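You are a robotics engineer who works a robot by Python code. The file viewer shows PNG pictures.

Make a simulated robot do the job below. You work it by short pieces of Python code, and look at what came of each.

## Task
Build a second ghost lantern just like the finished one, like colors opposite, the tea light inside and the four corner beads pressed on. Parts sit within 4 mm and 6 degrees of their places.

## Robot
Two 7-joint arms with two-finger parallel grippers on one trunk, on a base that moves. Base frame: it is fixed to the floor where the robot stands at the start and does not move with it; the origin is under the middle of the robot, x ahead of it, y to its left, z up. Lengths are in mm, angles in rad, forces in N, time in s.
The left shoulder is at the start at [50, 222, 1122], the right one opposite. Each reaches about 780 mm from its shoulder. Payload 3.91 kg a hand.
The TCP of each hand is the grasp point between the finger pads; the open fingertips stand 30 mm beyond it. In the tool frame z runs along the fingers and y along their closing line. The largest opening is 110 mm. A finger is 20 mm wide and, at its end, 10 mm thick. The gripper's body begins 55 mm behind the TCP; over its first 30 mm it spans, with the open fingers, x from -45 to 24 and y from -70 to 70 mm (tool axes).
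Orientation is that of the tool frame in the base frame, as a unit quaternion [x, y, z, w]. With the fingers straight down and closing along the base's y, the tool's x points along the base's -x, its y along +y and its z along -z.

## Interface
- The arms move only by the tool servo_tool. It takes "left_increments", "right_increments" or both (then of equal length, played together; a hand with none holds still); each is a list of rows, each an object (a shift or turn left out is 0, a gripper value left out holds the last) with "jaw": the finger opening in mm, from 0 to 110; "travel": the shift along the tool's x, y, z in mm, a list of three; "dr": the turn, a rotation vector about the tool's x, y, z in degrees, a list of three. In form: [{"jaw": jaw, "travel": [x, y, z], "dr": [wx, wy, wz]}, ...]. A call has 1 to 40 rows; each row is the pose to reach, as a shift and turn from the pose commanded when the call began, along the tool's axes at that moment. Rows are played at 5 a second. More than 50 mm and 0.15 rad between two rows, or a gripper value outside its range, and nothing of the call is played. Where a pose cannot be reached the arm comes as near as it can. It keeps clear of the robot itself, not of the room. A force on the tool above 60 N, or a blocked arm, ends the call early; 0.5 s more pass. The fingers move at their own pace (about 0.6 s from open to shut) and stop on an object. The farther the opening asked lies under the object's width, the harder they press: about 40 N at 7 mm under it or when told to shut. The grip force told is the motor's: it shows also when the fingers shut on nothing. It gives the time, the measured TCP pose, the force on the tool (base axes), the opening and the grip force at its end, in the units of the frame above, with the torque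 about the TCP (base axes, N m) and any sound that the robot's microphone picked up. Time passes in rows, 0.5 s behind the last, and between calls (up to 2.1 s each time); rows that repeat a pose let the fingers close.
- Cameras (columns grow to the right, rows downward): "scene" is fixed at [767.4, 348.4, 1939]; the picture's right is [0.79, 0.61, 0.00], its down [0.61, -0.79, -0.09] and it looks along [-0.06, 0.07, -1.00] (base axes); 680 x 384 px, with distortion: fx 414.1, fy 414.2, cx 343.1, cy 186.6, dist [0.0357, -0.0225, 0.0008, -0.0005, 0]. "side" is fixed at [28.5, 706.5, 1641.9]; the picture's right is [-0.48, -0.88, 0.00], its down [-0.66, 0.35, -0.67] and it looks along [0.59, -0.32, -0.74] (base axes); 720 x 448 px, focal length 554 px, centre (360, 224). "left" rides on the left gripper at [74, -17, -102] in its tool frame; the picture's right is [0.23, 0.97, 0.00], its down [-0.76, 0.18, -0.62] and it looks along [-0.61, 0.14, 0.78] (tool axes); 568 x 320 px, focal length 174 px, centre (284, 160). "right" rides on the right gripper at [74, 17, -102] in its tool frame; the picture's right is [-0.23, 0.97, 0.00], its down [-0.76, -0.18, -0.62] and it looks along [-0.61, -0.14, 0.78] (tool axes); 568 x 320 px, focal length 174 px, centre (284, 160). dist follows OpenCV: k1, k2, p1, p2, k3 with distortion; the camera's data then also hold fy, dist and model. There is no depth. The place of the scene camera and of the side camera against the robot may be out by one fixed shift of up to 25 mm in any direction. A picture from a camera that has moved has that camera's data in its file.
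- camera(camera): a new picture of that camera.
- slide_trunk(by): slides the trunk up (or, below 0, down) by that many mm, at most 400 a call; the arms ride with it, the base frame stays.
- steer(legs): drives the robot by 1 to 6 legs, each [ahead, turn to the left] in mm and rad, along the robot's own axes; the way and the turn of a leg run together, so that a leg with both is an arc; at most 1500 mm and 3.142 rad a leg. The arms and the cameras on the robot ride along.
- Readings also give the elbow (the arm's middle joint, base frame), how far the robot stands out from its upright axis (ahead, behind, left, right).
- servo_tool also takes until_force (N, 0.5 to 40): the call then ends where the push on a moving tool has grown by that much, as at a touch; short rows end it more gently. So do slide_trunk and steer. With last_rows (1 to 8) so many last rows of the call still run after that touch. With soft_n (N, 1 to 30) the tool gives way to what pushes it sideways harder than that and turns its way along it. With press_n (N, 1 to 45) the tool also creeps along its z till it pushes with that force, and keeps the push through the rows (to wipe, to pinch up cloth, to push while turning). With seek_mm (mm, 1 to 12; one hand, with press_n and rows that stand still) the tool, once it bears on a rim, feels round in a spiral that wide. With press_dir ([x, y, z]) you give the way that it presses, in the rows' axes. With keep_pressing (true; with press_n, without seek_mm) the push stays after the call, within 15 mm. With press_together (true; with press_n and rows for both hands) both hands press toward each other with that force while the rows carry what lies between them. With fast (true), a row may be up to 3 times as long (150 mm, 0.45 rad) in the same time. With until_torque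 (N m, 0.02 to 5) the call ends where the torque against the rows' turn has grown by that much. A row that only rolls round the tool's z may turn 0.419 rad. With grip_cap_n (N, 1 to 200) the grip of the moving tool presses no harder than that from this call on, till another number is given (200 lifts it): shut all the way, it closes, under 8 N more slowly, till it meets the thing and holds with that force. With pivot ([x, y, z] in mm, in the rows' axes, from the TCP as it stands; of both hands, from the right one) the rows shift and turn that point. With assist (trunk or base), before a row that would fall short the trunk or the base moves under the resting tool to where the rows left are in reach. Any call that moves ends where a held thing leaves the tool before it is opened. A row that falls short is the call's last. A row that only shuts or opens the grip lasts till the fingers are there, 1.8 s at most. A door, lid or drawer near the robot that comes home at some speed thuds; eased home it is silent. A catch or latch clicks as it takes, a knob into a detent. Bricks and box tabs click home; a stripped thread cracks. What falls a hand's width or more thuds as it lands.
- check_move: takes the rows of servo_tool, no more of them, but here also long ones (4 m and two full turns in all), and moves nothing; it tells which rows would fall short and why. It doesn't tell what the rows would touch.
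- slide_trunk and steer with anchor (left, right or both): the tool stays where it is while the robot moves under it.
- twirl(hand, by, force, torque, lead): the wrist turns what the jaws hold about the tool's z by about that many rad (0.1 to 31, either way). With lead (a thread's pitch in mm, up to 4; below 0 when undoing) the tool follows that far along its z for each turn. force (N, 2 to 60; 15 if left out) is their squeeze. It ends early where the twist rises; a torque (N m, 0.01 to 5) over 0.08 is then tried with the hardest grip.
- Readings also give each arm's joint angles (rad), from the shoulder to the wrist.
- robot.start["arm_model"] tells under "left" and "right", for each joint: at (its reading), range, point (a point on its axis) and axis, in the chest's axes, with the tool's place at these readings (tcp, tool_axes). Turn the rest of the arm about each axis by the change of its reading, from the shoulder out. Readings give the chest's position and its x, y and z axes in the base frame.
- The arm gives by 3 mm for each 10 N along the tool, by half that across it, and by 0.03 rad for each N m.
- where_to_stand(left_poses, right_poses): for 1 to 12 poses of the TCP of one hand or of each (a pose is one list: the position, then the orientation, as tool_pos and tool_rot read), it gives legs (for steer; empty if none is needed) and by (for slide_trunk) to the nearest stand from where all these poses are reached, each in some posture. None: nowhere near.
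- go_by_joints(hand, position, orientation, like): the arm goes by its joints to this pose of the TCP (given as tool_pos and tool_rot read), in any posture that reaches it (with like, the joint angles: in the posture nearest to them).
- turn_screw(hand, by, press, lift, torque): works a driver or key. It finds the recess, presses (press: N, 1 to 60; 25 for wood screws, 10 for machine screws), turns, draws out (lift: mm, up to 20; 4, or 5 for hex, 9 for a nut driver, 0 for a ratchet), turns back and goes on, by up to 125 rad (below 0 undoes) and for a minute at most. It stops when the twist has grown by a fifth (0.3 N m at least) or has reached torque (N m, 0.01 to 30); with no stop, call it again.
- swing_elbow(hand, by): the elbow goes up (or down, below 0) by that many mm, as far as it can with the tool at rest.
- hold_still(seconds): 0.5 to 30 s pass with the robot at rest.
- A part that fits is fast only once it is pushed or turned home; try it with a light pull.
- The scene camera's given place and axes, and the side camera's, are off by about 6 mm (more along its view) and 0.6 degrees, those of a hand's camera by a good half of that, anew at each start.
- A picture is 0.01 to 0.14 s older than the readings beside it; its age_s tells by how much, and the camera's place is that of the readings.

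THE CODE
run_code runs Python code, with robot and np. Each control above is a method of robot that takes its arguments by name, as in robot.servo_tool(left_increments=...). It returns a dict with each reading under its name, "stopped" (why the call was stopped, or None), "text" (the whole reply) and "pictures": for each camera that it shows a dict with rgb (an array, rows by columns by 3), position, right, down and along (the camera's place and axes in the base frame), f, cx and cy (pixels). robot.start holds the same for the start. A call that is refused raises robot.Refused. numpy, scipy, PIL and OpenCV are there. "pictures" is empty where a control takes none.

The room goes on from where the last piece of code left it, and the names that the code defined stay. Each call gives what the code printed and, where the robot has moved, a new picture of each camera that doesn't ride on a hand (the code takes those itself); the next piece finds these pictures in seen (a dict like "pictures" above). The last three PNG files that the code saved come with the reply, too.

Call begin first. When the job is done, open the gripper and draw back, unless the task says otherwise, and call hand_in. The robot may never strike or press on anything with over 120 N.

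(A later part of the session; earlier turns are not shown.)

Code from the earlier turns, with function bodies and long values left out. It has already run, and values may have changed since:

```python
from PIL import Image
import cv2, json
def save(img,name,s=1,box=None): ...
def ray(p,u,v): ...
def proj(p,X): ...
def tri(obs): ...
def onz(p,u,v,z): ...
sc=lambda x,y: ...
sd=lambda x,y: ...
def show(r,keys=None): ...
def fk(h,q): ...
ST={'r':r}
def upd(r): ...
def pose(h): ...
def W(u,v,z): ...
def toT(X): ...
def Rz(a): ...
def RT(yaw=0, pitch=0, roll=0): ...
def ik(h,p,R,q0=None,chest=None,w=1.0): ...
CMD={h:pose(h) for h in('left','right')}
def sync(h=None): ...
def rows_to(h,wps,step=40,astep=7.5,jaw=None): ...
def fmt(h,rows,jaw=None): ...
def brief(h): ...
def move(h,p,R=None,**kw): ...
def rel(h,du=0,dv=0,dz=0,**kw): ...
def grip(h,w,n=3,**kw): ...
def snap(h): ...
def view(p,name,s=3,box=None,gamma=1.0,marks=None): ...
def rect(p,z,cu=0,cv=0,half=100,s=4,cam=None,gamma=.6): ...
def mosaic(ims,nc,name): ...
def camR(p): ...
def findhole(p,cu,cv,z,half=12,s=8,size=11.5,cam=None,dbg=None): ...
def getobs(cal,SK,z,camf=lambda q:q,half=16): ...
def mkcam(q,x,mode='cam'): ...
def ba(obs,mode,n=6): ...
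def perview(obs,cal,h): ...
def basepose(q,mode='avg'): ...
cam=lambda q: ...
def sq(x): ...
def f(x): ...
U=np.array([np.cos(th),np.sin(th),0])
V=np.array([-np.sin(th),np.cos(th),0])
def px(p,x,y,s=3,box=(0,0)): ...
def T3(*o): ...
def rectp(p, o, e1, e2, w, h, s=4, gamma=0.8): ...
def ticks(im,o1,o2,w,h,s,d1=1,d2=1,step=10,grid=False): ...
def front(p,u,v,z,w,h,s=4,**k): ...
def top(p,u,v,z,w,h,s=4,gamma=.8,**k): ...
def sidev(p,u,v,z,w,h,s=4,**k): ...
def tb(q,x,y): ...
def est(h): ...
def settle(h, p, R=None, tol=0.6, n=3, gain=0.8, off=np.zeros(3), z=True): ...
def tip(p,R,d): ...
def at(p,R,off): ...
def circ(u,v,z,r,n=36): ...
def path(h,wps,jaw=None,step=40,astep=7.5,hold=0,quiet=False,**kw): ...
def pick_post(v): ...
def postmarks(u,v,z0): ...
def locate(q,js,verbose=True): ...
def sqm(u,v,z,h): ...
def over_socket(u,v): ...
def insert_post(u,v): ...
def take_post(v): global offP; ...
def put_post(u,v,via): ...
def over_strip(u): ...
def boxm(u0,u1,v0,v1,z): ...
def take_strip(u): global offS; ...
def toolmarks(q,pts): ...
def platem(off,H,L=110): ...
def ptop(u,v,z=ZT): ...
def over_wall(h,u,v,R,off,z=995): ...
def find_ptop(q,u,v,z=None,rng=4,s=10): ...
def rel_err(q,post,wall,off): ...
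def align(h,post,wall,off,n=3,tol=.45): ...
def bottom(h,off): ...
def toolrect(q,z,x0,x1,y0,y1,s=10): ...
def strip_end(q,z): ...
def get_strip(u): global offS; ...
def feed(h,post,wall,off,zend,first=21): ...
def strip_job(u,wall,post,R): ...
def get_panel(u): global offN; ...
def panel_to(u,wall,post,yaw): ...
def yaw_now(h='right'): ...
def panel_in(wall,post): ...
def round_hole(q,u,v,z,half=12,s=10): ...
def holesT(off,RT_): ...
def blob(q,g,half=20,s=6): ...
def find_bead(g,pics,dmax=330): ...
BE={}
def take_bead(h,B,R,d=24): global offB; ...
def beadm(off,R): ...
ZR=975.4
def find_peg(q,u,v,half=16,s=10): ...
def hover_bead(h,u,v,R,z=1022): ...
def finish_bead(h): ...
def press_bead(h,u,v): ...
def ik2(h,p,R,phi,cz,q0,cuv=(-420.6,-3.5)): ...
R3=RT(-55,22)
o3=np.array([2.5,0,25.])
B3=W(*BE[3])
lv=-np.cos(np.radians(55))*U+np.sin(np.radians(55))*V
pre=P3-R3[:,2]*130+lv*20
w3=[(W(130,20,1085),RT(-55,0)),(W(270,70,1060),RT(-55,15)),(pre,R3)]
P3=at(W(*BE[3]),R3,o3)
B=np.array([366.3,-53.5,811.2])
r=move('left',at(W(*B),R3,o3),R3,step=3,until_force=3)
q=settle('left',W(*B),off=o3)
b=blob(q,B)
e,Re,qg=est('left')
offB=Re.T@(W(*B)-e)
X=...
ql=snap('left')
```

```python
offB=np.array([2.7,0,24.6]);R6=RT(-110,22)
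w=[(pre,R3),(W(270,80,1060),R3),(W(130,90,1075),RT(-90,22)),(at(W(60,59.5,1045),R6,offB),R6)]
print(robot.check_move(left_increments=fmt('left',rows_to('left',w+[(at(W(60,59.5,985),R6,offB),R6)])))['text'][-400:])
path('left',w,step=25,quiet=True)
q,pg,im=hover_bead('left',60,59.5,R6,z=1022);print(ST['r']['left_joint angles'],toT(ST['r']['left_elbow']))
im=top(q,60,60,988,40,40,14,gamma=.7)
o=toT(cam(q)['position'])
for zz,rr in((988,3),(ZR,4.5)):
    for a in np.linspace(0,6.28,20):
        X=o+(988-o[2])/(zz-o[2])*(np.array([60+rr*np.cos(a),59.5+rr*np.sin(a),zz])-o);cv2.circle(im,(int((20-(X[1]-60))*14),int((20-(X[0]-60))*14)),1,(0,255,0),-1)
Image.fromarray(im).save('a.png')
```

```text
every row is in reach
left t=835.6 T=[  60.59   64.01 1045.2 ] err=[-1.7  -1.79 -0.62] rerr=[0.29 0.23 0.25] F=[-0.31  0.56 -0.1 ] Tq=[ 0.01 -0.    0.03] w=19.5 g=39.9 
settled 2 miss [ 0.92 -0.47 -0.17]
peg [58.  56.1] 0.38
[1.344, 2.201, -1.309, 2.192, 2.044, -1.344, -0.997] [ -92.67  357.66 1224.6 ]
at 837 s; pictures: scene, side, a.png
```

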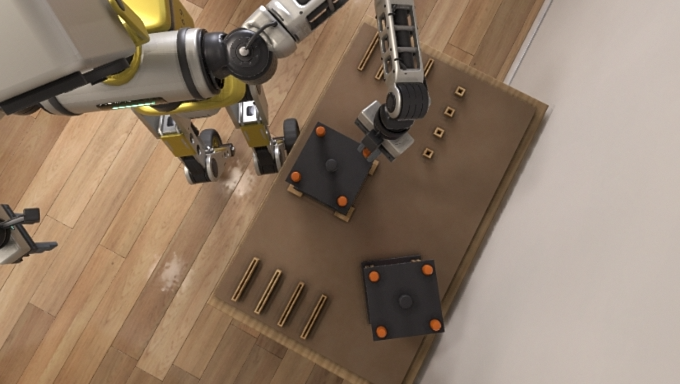

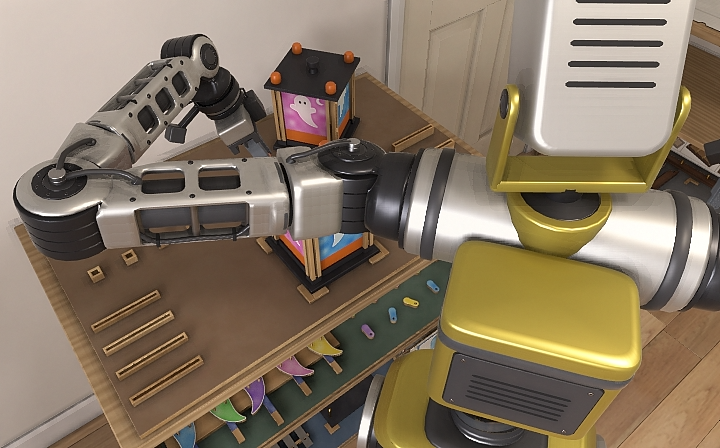

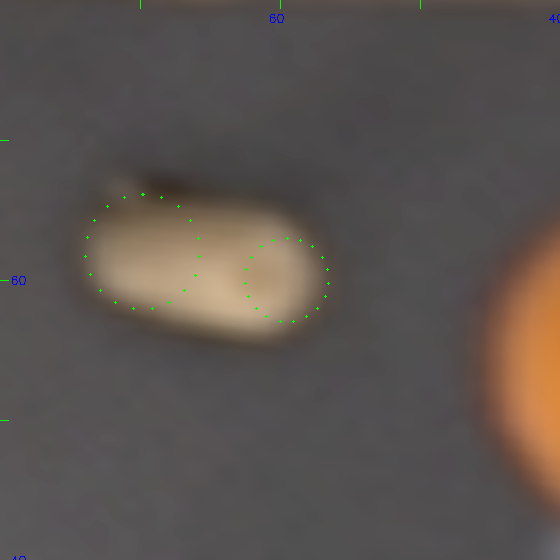

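```python
b,q,r=press_bead('left',60.1,59.8)
i1=view(q,None,14,(258,108,308,166),gamma=.5,marks=np.vstack([proj(cam(q),circ(60,59.5,ZR,4.6,16)),toolmarks(q,beadm(offB,R6)[16:32])]))
Image.fromarray(i1).save('a.png')
if b[2]<986.5 and 'snap' in r['text']:
    q=finish_bead('left');view(q,'b.png',6,(210,30,360,170),gamma=.7)
```

```text
settled 2 miss [-1.1   0.1   0.81]
left t=844.7 T=[  62.86   66.07 1008.7 ] err=[-0.51 -1.04  0.  ] rerr=[0.24 0.04 0.12] F=[-0.53 -0.12  1.2 ] Tq=[ 0.01 -0.    0.01] w=19.5 g=40.2 stopped in row 19 (left hand): the force on the tool changed by as much as was asked; the commanded pose now lies on the row's line, as far along as the tool got heard: snap
bottom [ 60.06  60.11 985.37]
left t=845.7 T=[  62.56   66.12 1008.5 ] err=[-0.81 -0.99  4.8 ] rerr=[ 0.01 -0.22  0.18] F=[-1.12  0.59 13.1 ] Tq=[-0.    0.05 -0.04] w=19.5 g=40.0 
left t=847.6 T=[  62.68   67.42 1008.9 ] err=[-0.7   0.31  0.7 ] rerr=[ 0.15 -0.01  0.14] F=[ 0.46  0.33 -0.4 ] Tq=[-0.    0.03  0.  ] w=40.2 g=0.1
at 849 s; pictures: scene, side, a.png, b.png
```

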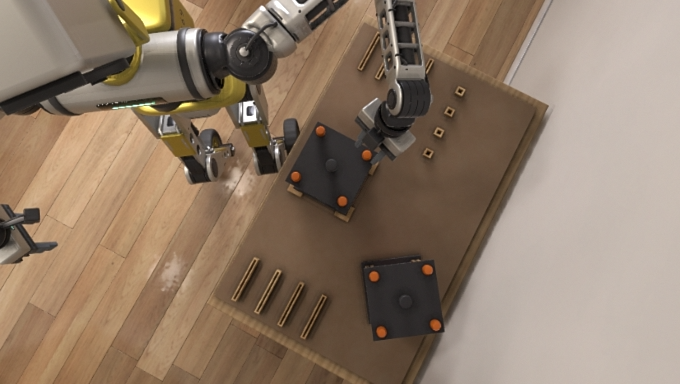

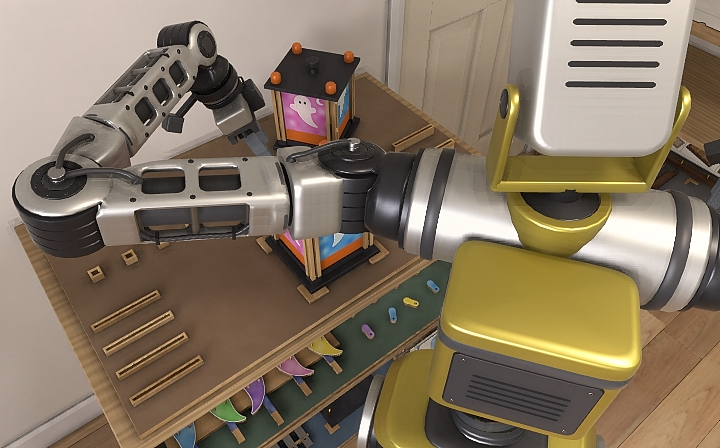

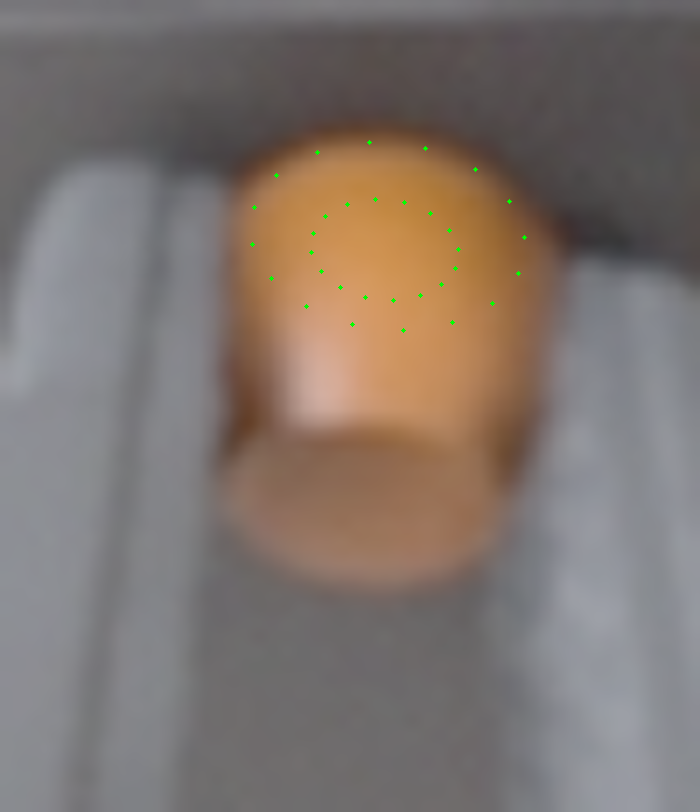

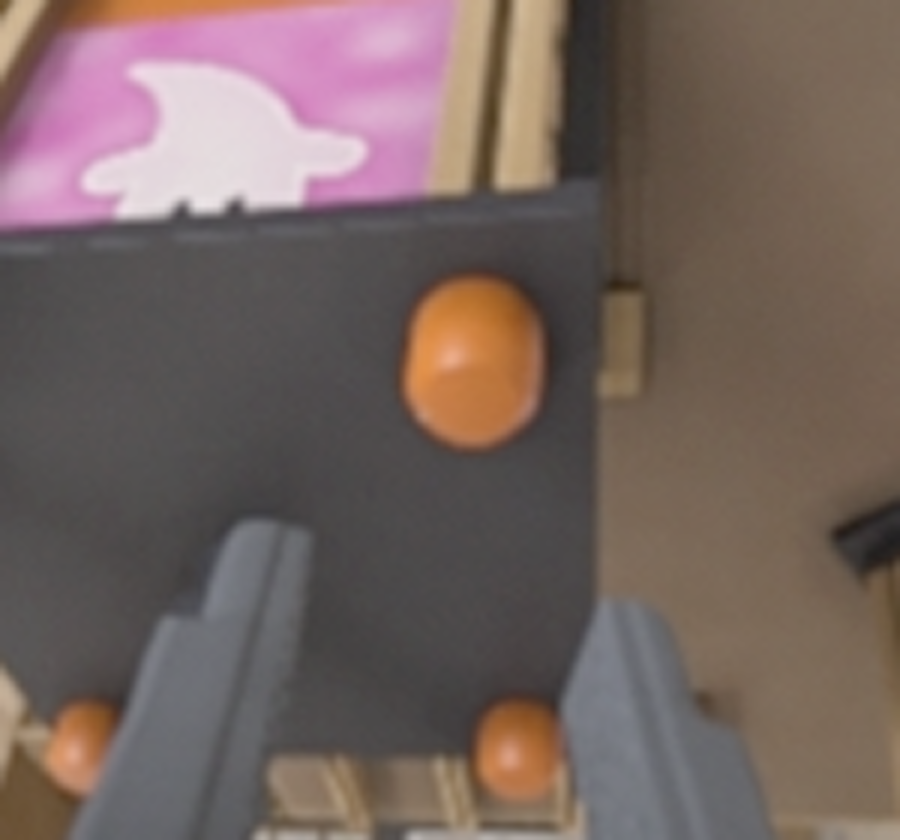

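```python
r = robot.hold_still(seconds=0.5)
print(r['text'])
```

```text
time: 849.6
left_tool_pos: [711.6, 515.9, 1064.1]
left_tool_rot: [0.755, 0.628, -0.146, 0.121]
left_contact_force: [0.5, 0.1, -0.3]
left_mean force: [0.0, 0.32, 0.03]
left_ft_torque: [0.0, -0.05, 0.01]
left_width: 40.2
left_grip_force: 0.0
left_joint angles: [1.328, 2.201, -1.234, 2.182, 2.082, -1.384, -0.983]
left_elbow: [505.2, 775.1, 1226.7]
right_tool_pos: [254.4, -60.1, 1034.9]
right_tool_rot: [0.796, 0.606, -0.001, -0.002]
right_contact_force: [-0.4, -0.1, 0.6]
right_mean force: [-0.34, 0.0, -0.43]
right_ft_torque: [0.03, -0.01, 0.0]
right_width: 59.8
right_grip_force: 0.1
right_joint angles: [1.442, 1.393, -1.258, 2.311, -1.461, 1.726, -1.162]
right_elbow: [-30.4, -78.5, 1178.2]
trunk travel left (down, up): [-425.0, 58.0]
robot x, y, heading: [245.9, 368.8, -0.787]
stands out: [369.0, 293.0, 543.0, 576.0]
chest position: [245.9, 369.8, 1182.1]
chest axes: [[0.7067, -0.7075, 0.0], [0.7075, 0.7067, 0.0], [0.0, 0.0, 1.0]]
stops so far: 1
at 850 s; pictures: scene, side
```

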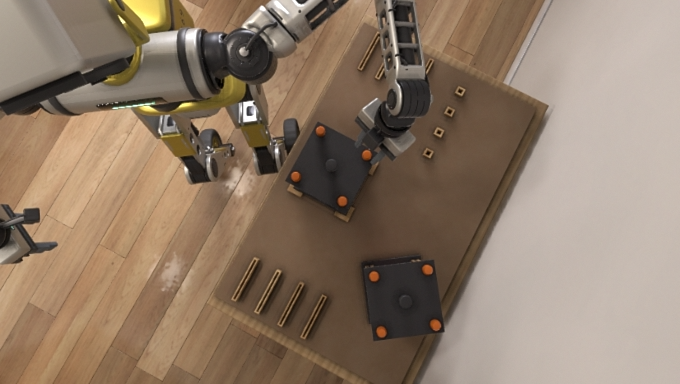

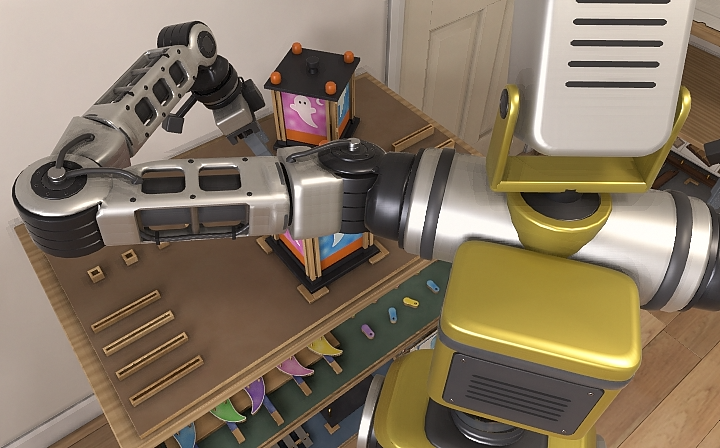

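```python
print(toT(pose('left')[0]))
r=path('left',[(W(63,90,1100),RT(-110,22)),(W(40,230,1100),RT(-100,22))],jaw=110)
print(r['stopped'], toT(pose('left')[0]))
q=snap('left'); view(q,'a.png',2.5)
```

```text
[  63.83   65.81 1064.5 ]
left t=851.3 T=[  36.45  231.07 1098.9 ] err=[-3.55  1.07 -1.1 ] rerr=[-0.18 -0.03  0.32] F=[ 0.21  0.07 -0.6 ] Tq=[ 0.03  0.01 -0.01] w=110.1 g=0.1 
None [  36.45  231.07 1098.9 ]
at 851 s; pictures: scene, side, a.png
```

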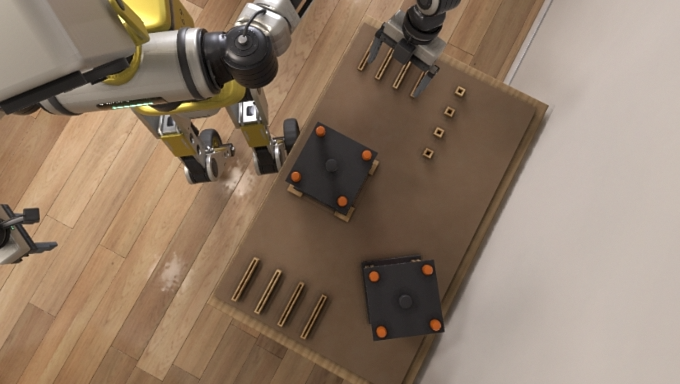

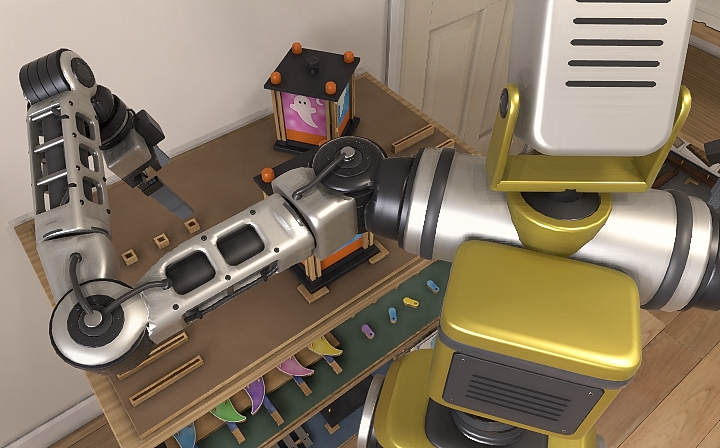

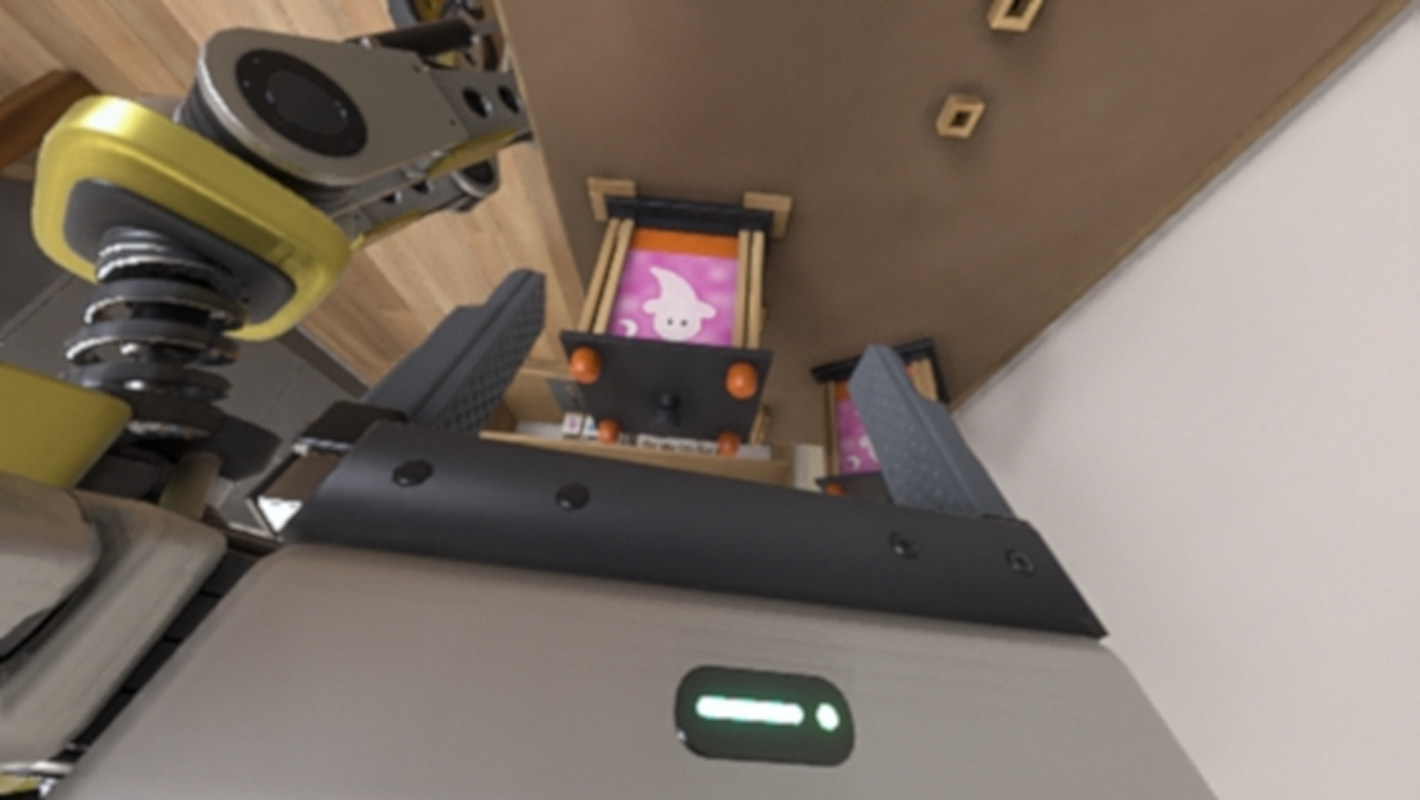

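```python
r=path('left',[(W(40,230,985),RT(-100,28))])
print(r['stopped'], toT(pose('left')[0]), ST['r']['left_elbow'])
robot.hold_still(seconds=0.5)
q=snap('left'); view(q,'a.png',2.5)
a=sidev(q,0,66,900,220,220,4)
Image.fromarray(np.asarray(a)).save('b.png')
```

```text
left t=852.1 T=[  40.33  230.63 1054.3 ] err=[ 0.33  0.63 69.3 ] rerr=[ 3.68 -0.81  0.26] F=[-0.28  1.36  0.5 ] Tq=[-0.02  0.01  0.05] w=110.1 g=0.1 
None [  40.33  230.63 1054.3 ] [411.6, 772.8, 1082.2]
at 853 s; pictures: scene, side, a.png, b.png
```

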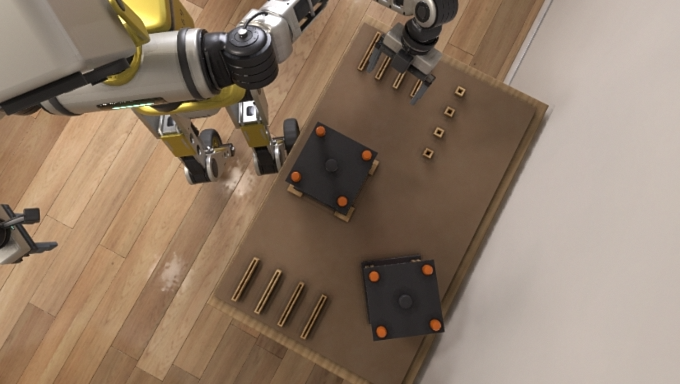

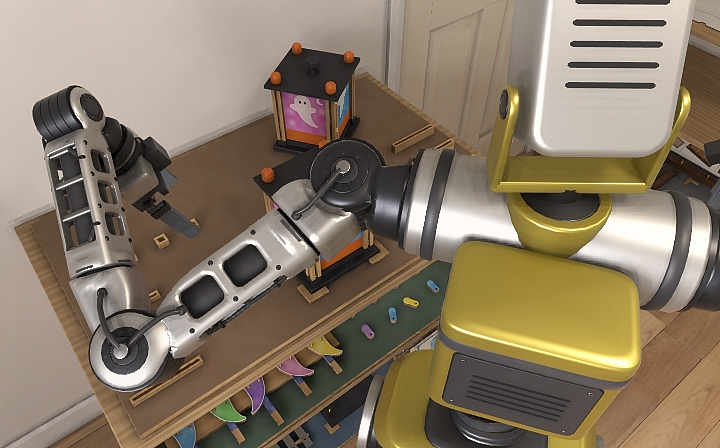

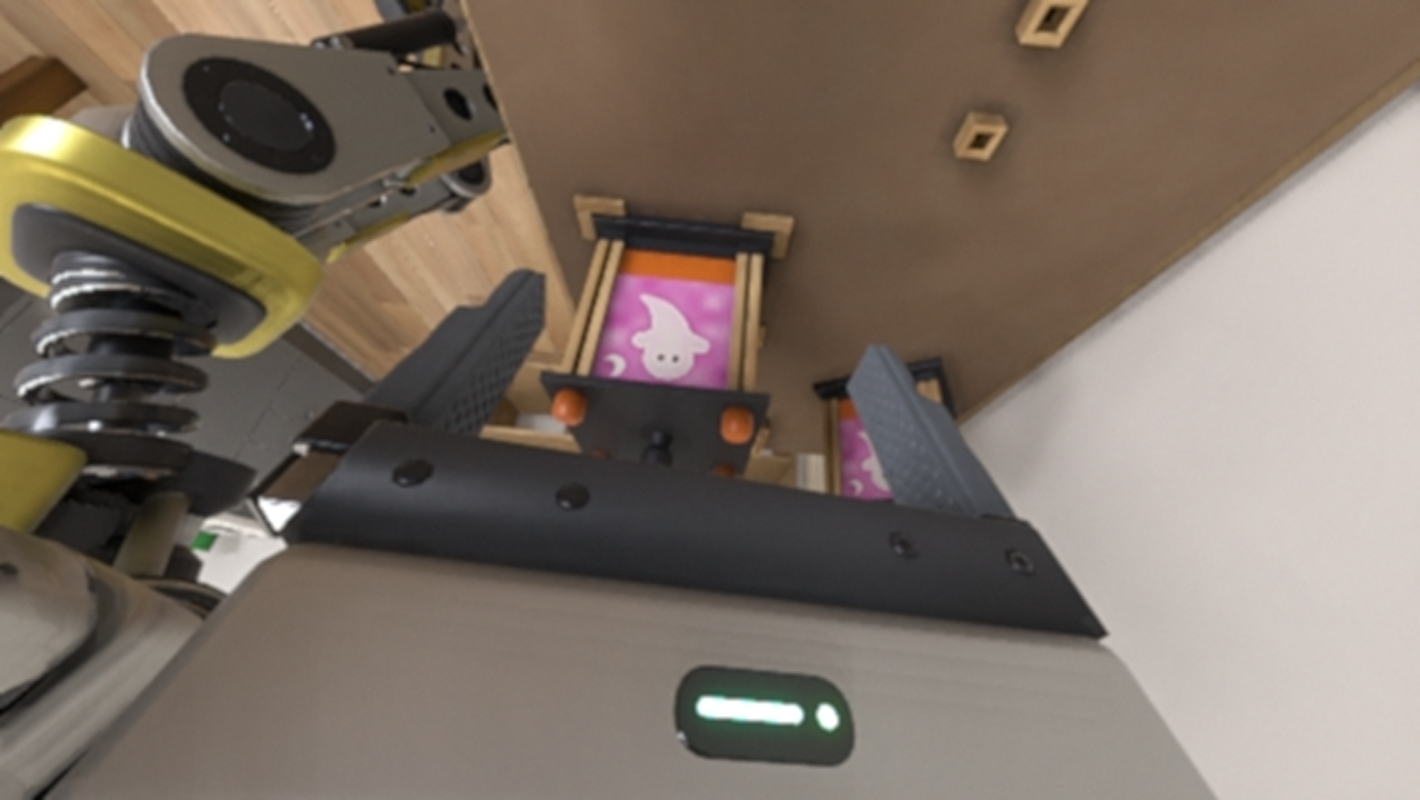

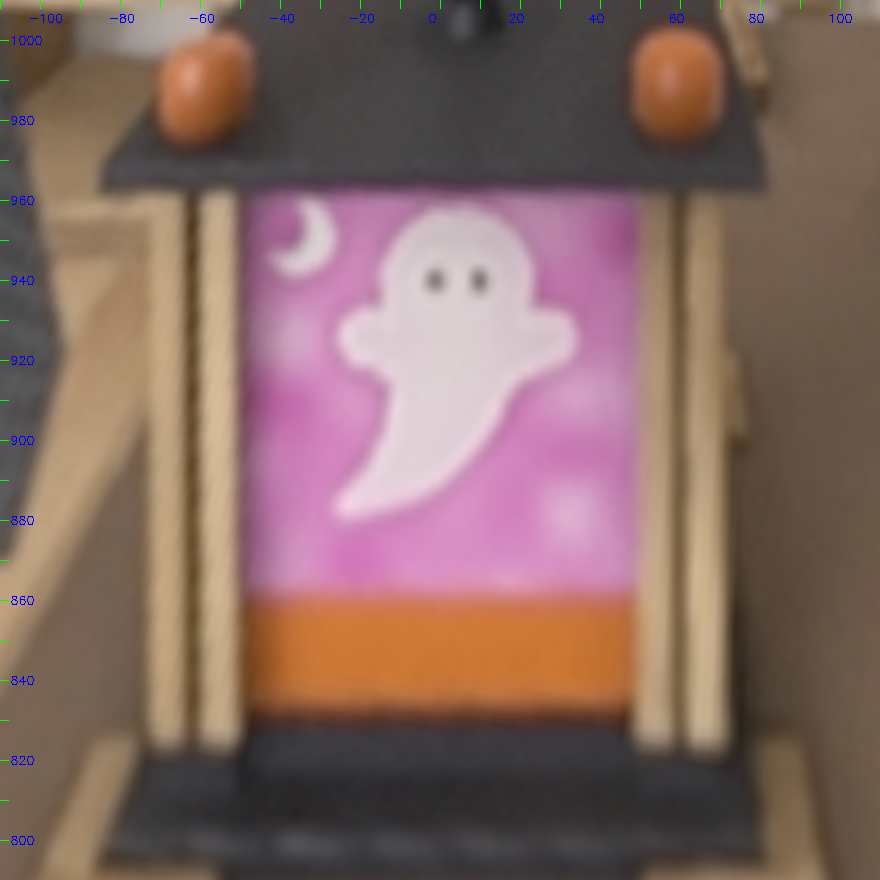

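```python
sync('left')
r=path('left',[(W(40,240,1120),RT(-100,20))],jaw=110)
r=robot.servo_tool(right_increments=[{"jaw":110},{"jaw":110},{"jaw":110}])
r=robot.hold_still(seconds=3)
print(r['text'])
p=robot.camera(camera='scene')['pictures']['scene']
view(p,'a.png',4,(260,100,470,360))
q=snap('left'); view(q,'b.png',4,(190,40,420,220))
```

```text
left t=853.5 T=[  40.83  237.95 1120.1 ] err=[ 0.83 -2.05  0.1 ] rerr=[ 0.09  0.23 -0.31] F=[-0.41  0.57  0.  ] Tq=[0.   0.   0.02] w=110.1 g=0.1 
time: 857.4
left_tool_pos: [661.1, 682.1, 1119.6]
left_tool_rot: [0.702, 0.691, -0.125, 0.12]
left_contact_force: [0.0, -0.5, 0.1]
left_mean force: [0.04, 0.02, -0.1]
left_ft_torque: [-0.03, 0.03, -0.02]
left_width: 110.1
left_grip_force: 0.0
left_joint angles: [1.777, 2.487, -1.164, 1.963, 2.0, -2.016, -1.161]
left_elbow: [420.5, 786.4, 1144.7]
right_tool_pos: [254.4, -60.1, 1034.7]
right_tool_rot: [0.796, 0.606, -0.001, -0.002]
right_contact_force: [0.7, -0.8, 0.4]
right_mean force: [-0.08, 0.1, 0.24]
right_ft_torque: [-0.01, 0.02, 0.01]
right_width: 109.6
right_grip_force: 0.0
right_joint angles: [1.44, 1.393, -1.264, 2.313, -1.466, 1.723, -1.164]
right_elbow: [-29.1, -80.2, 1184.0]
trunk travel left (down, up): [-425.0, 58.0]
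robot x, y, heading: [245.9, 368.8, -0.787]
stands out: [375.0, 293.0, 613.0, 576.0]
chest position: [245.3, 369.7, 1183.7]
chest axes: [[0.7067, -0.7075, 0.0], [0.7075, 0.7067, 0.0], [0.0, 0.0, 1.0]]
stops so far: 1
at 857 s; pictures: scene, side, a.png, b.png
```

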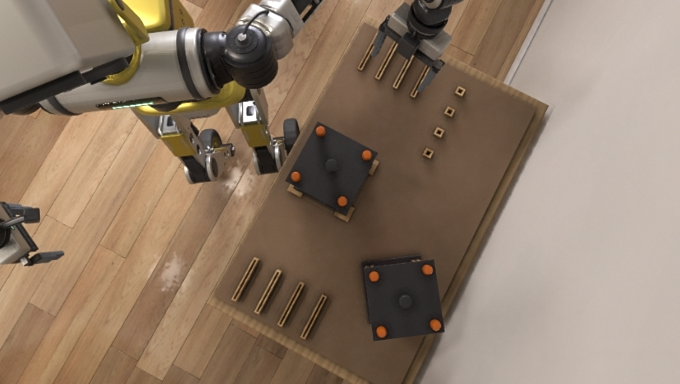

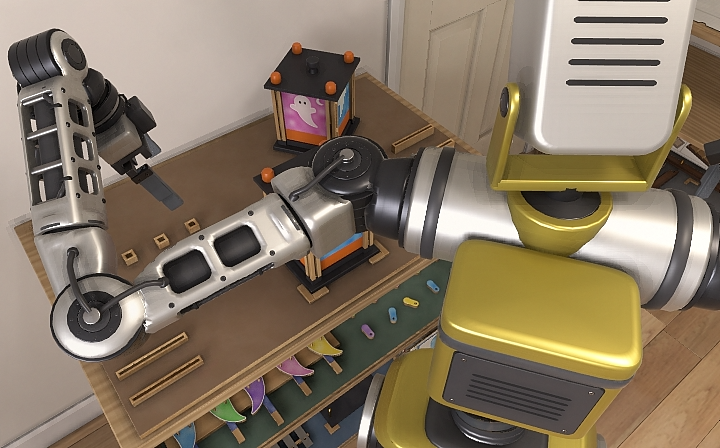

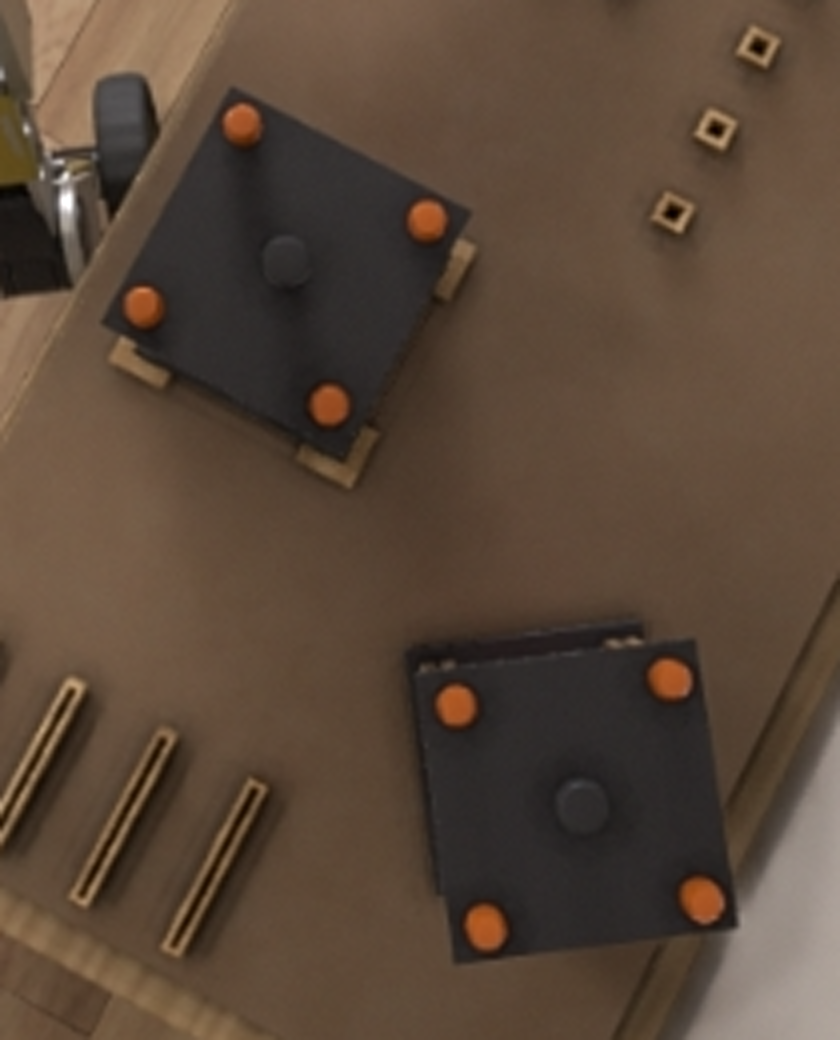

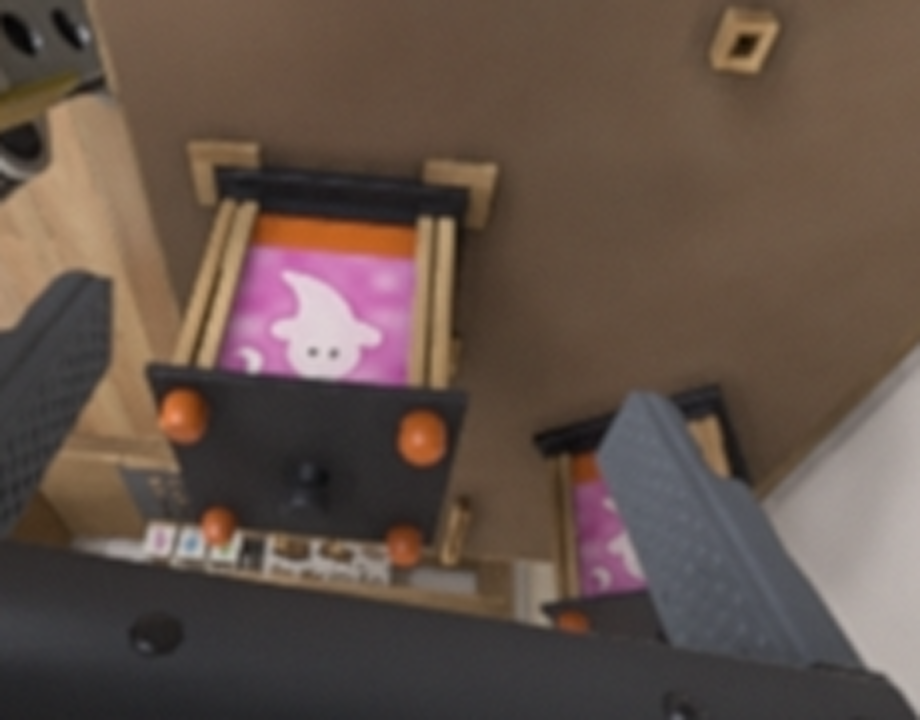

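Request:
hand_in()

```text
Handed in.
```

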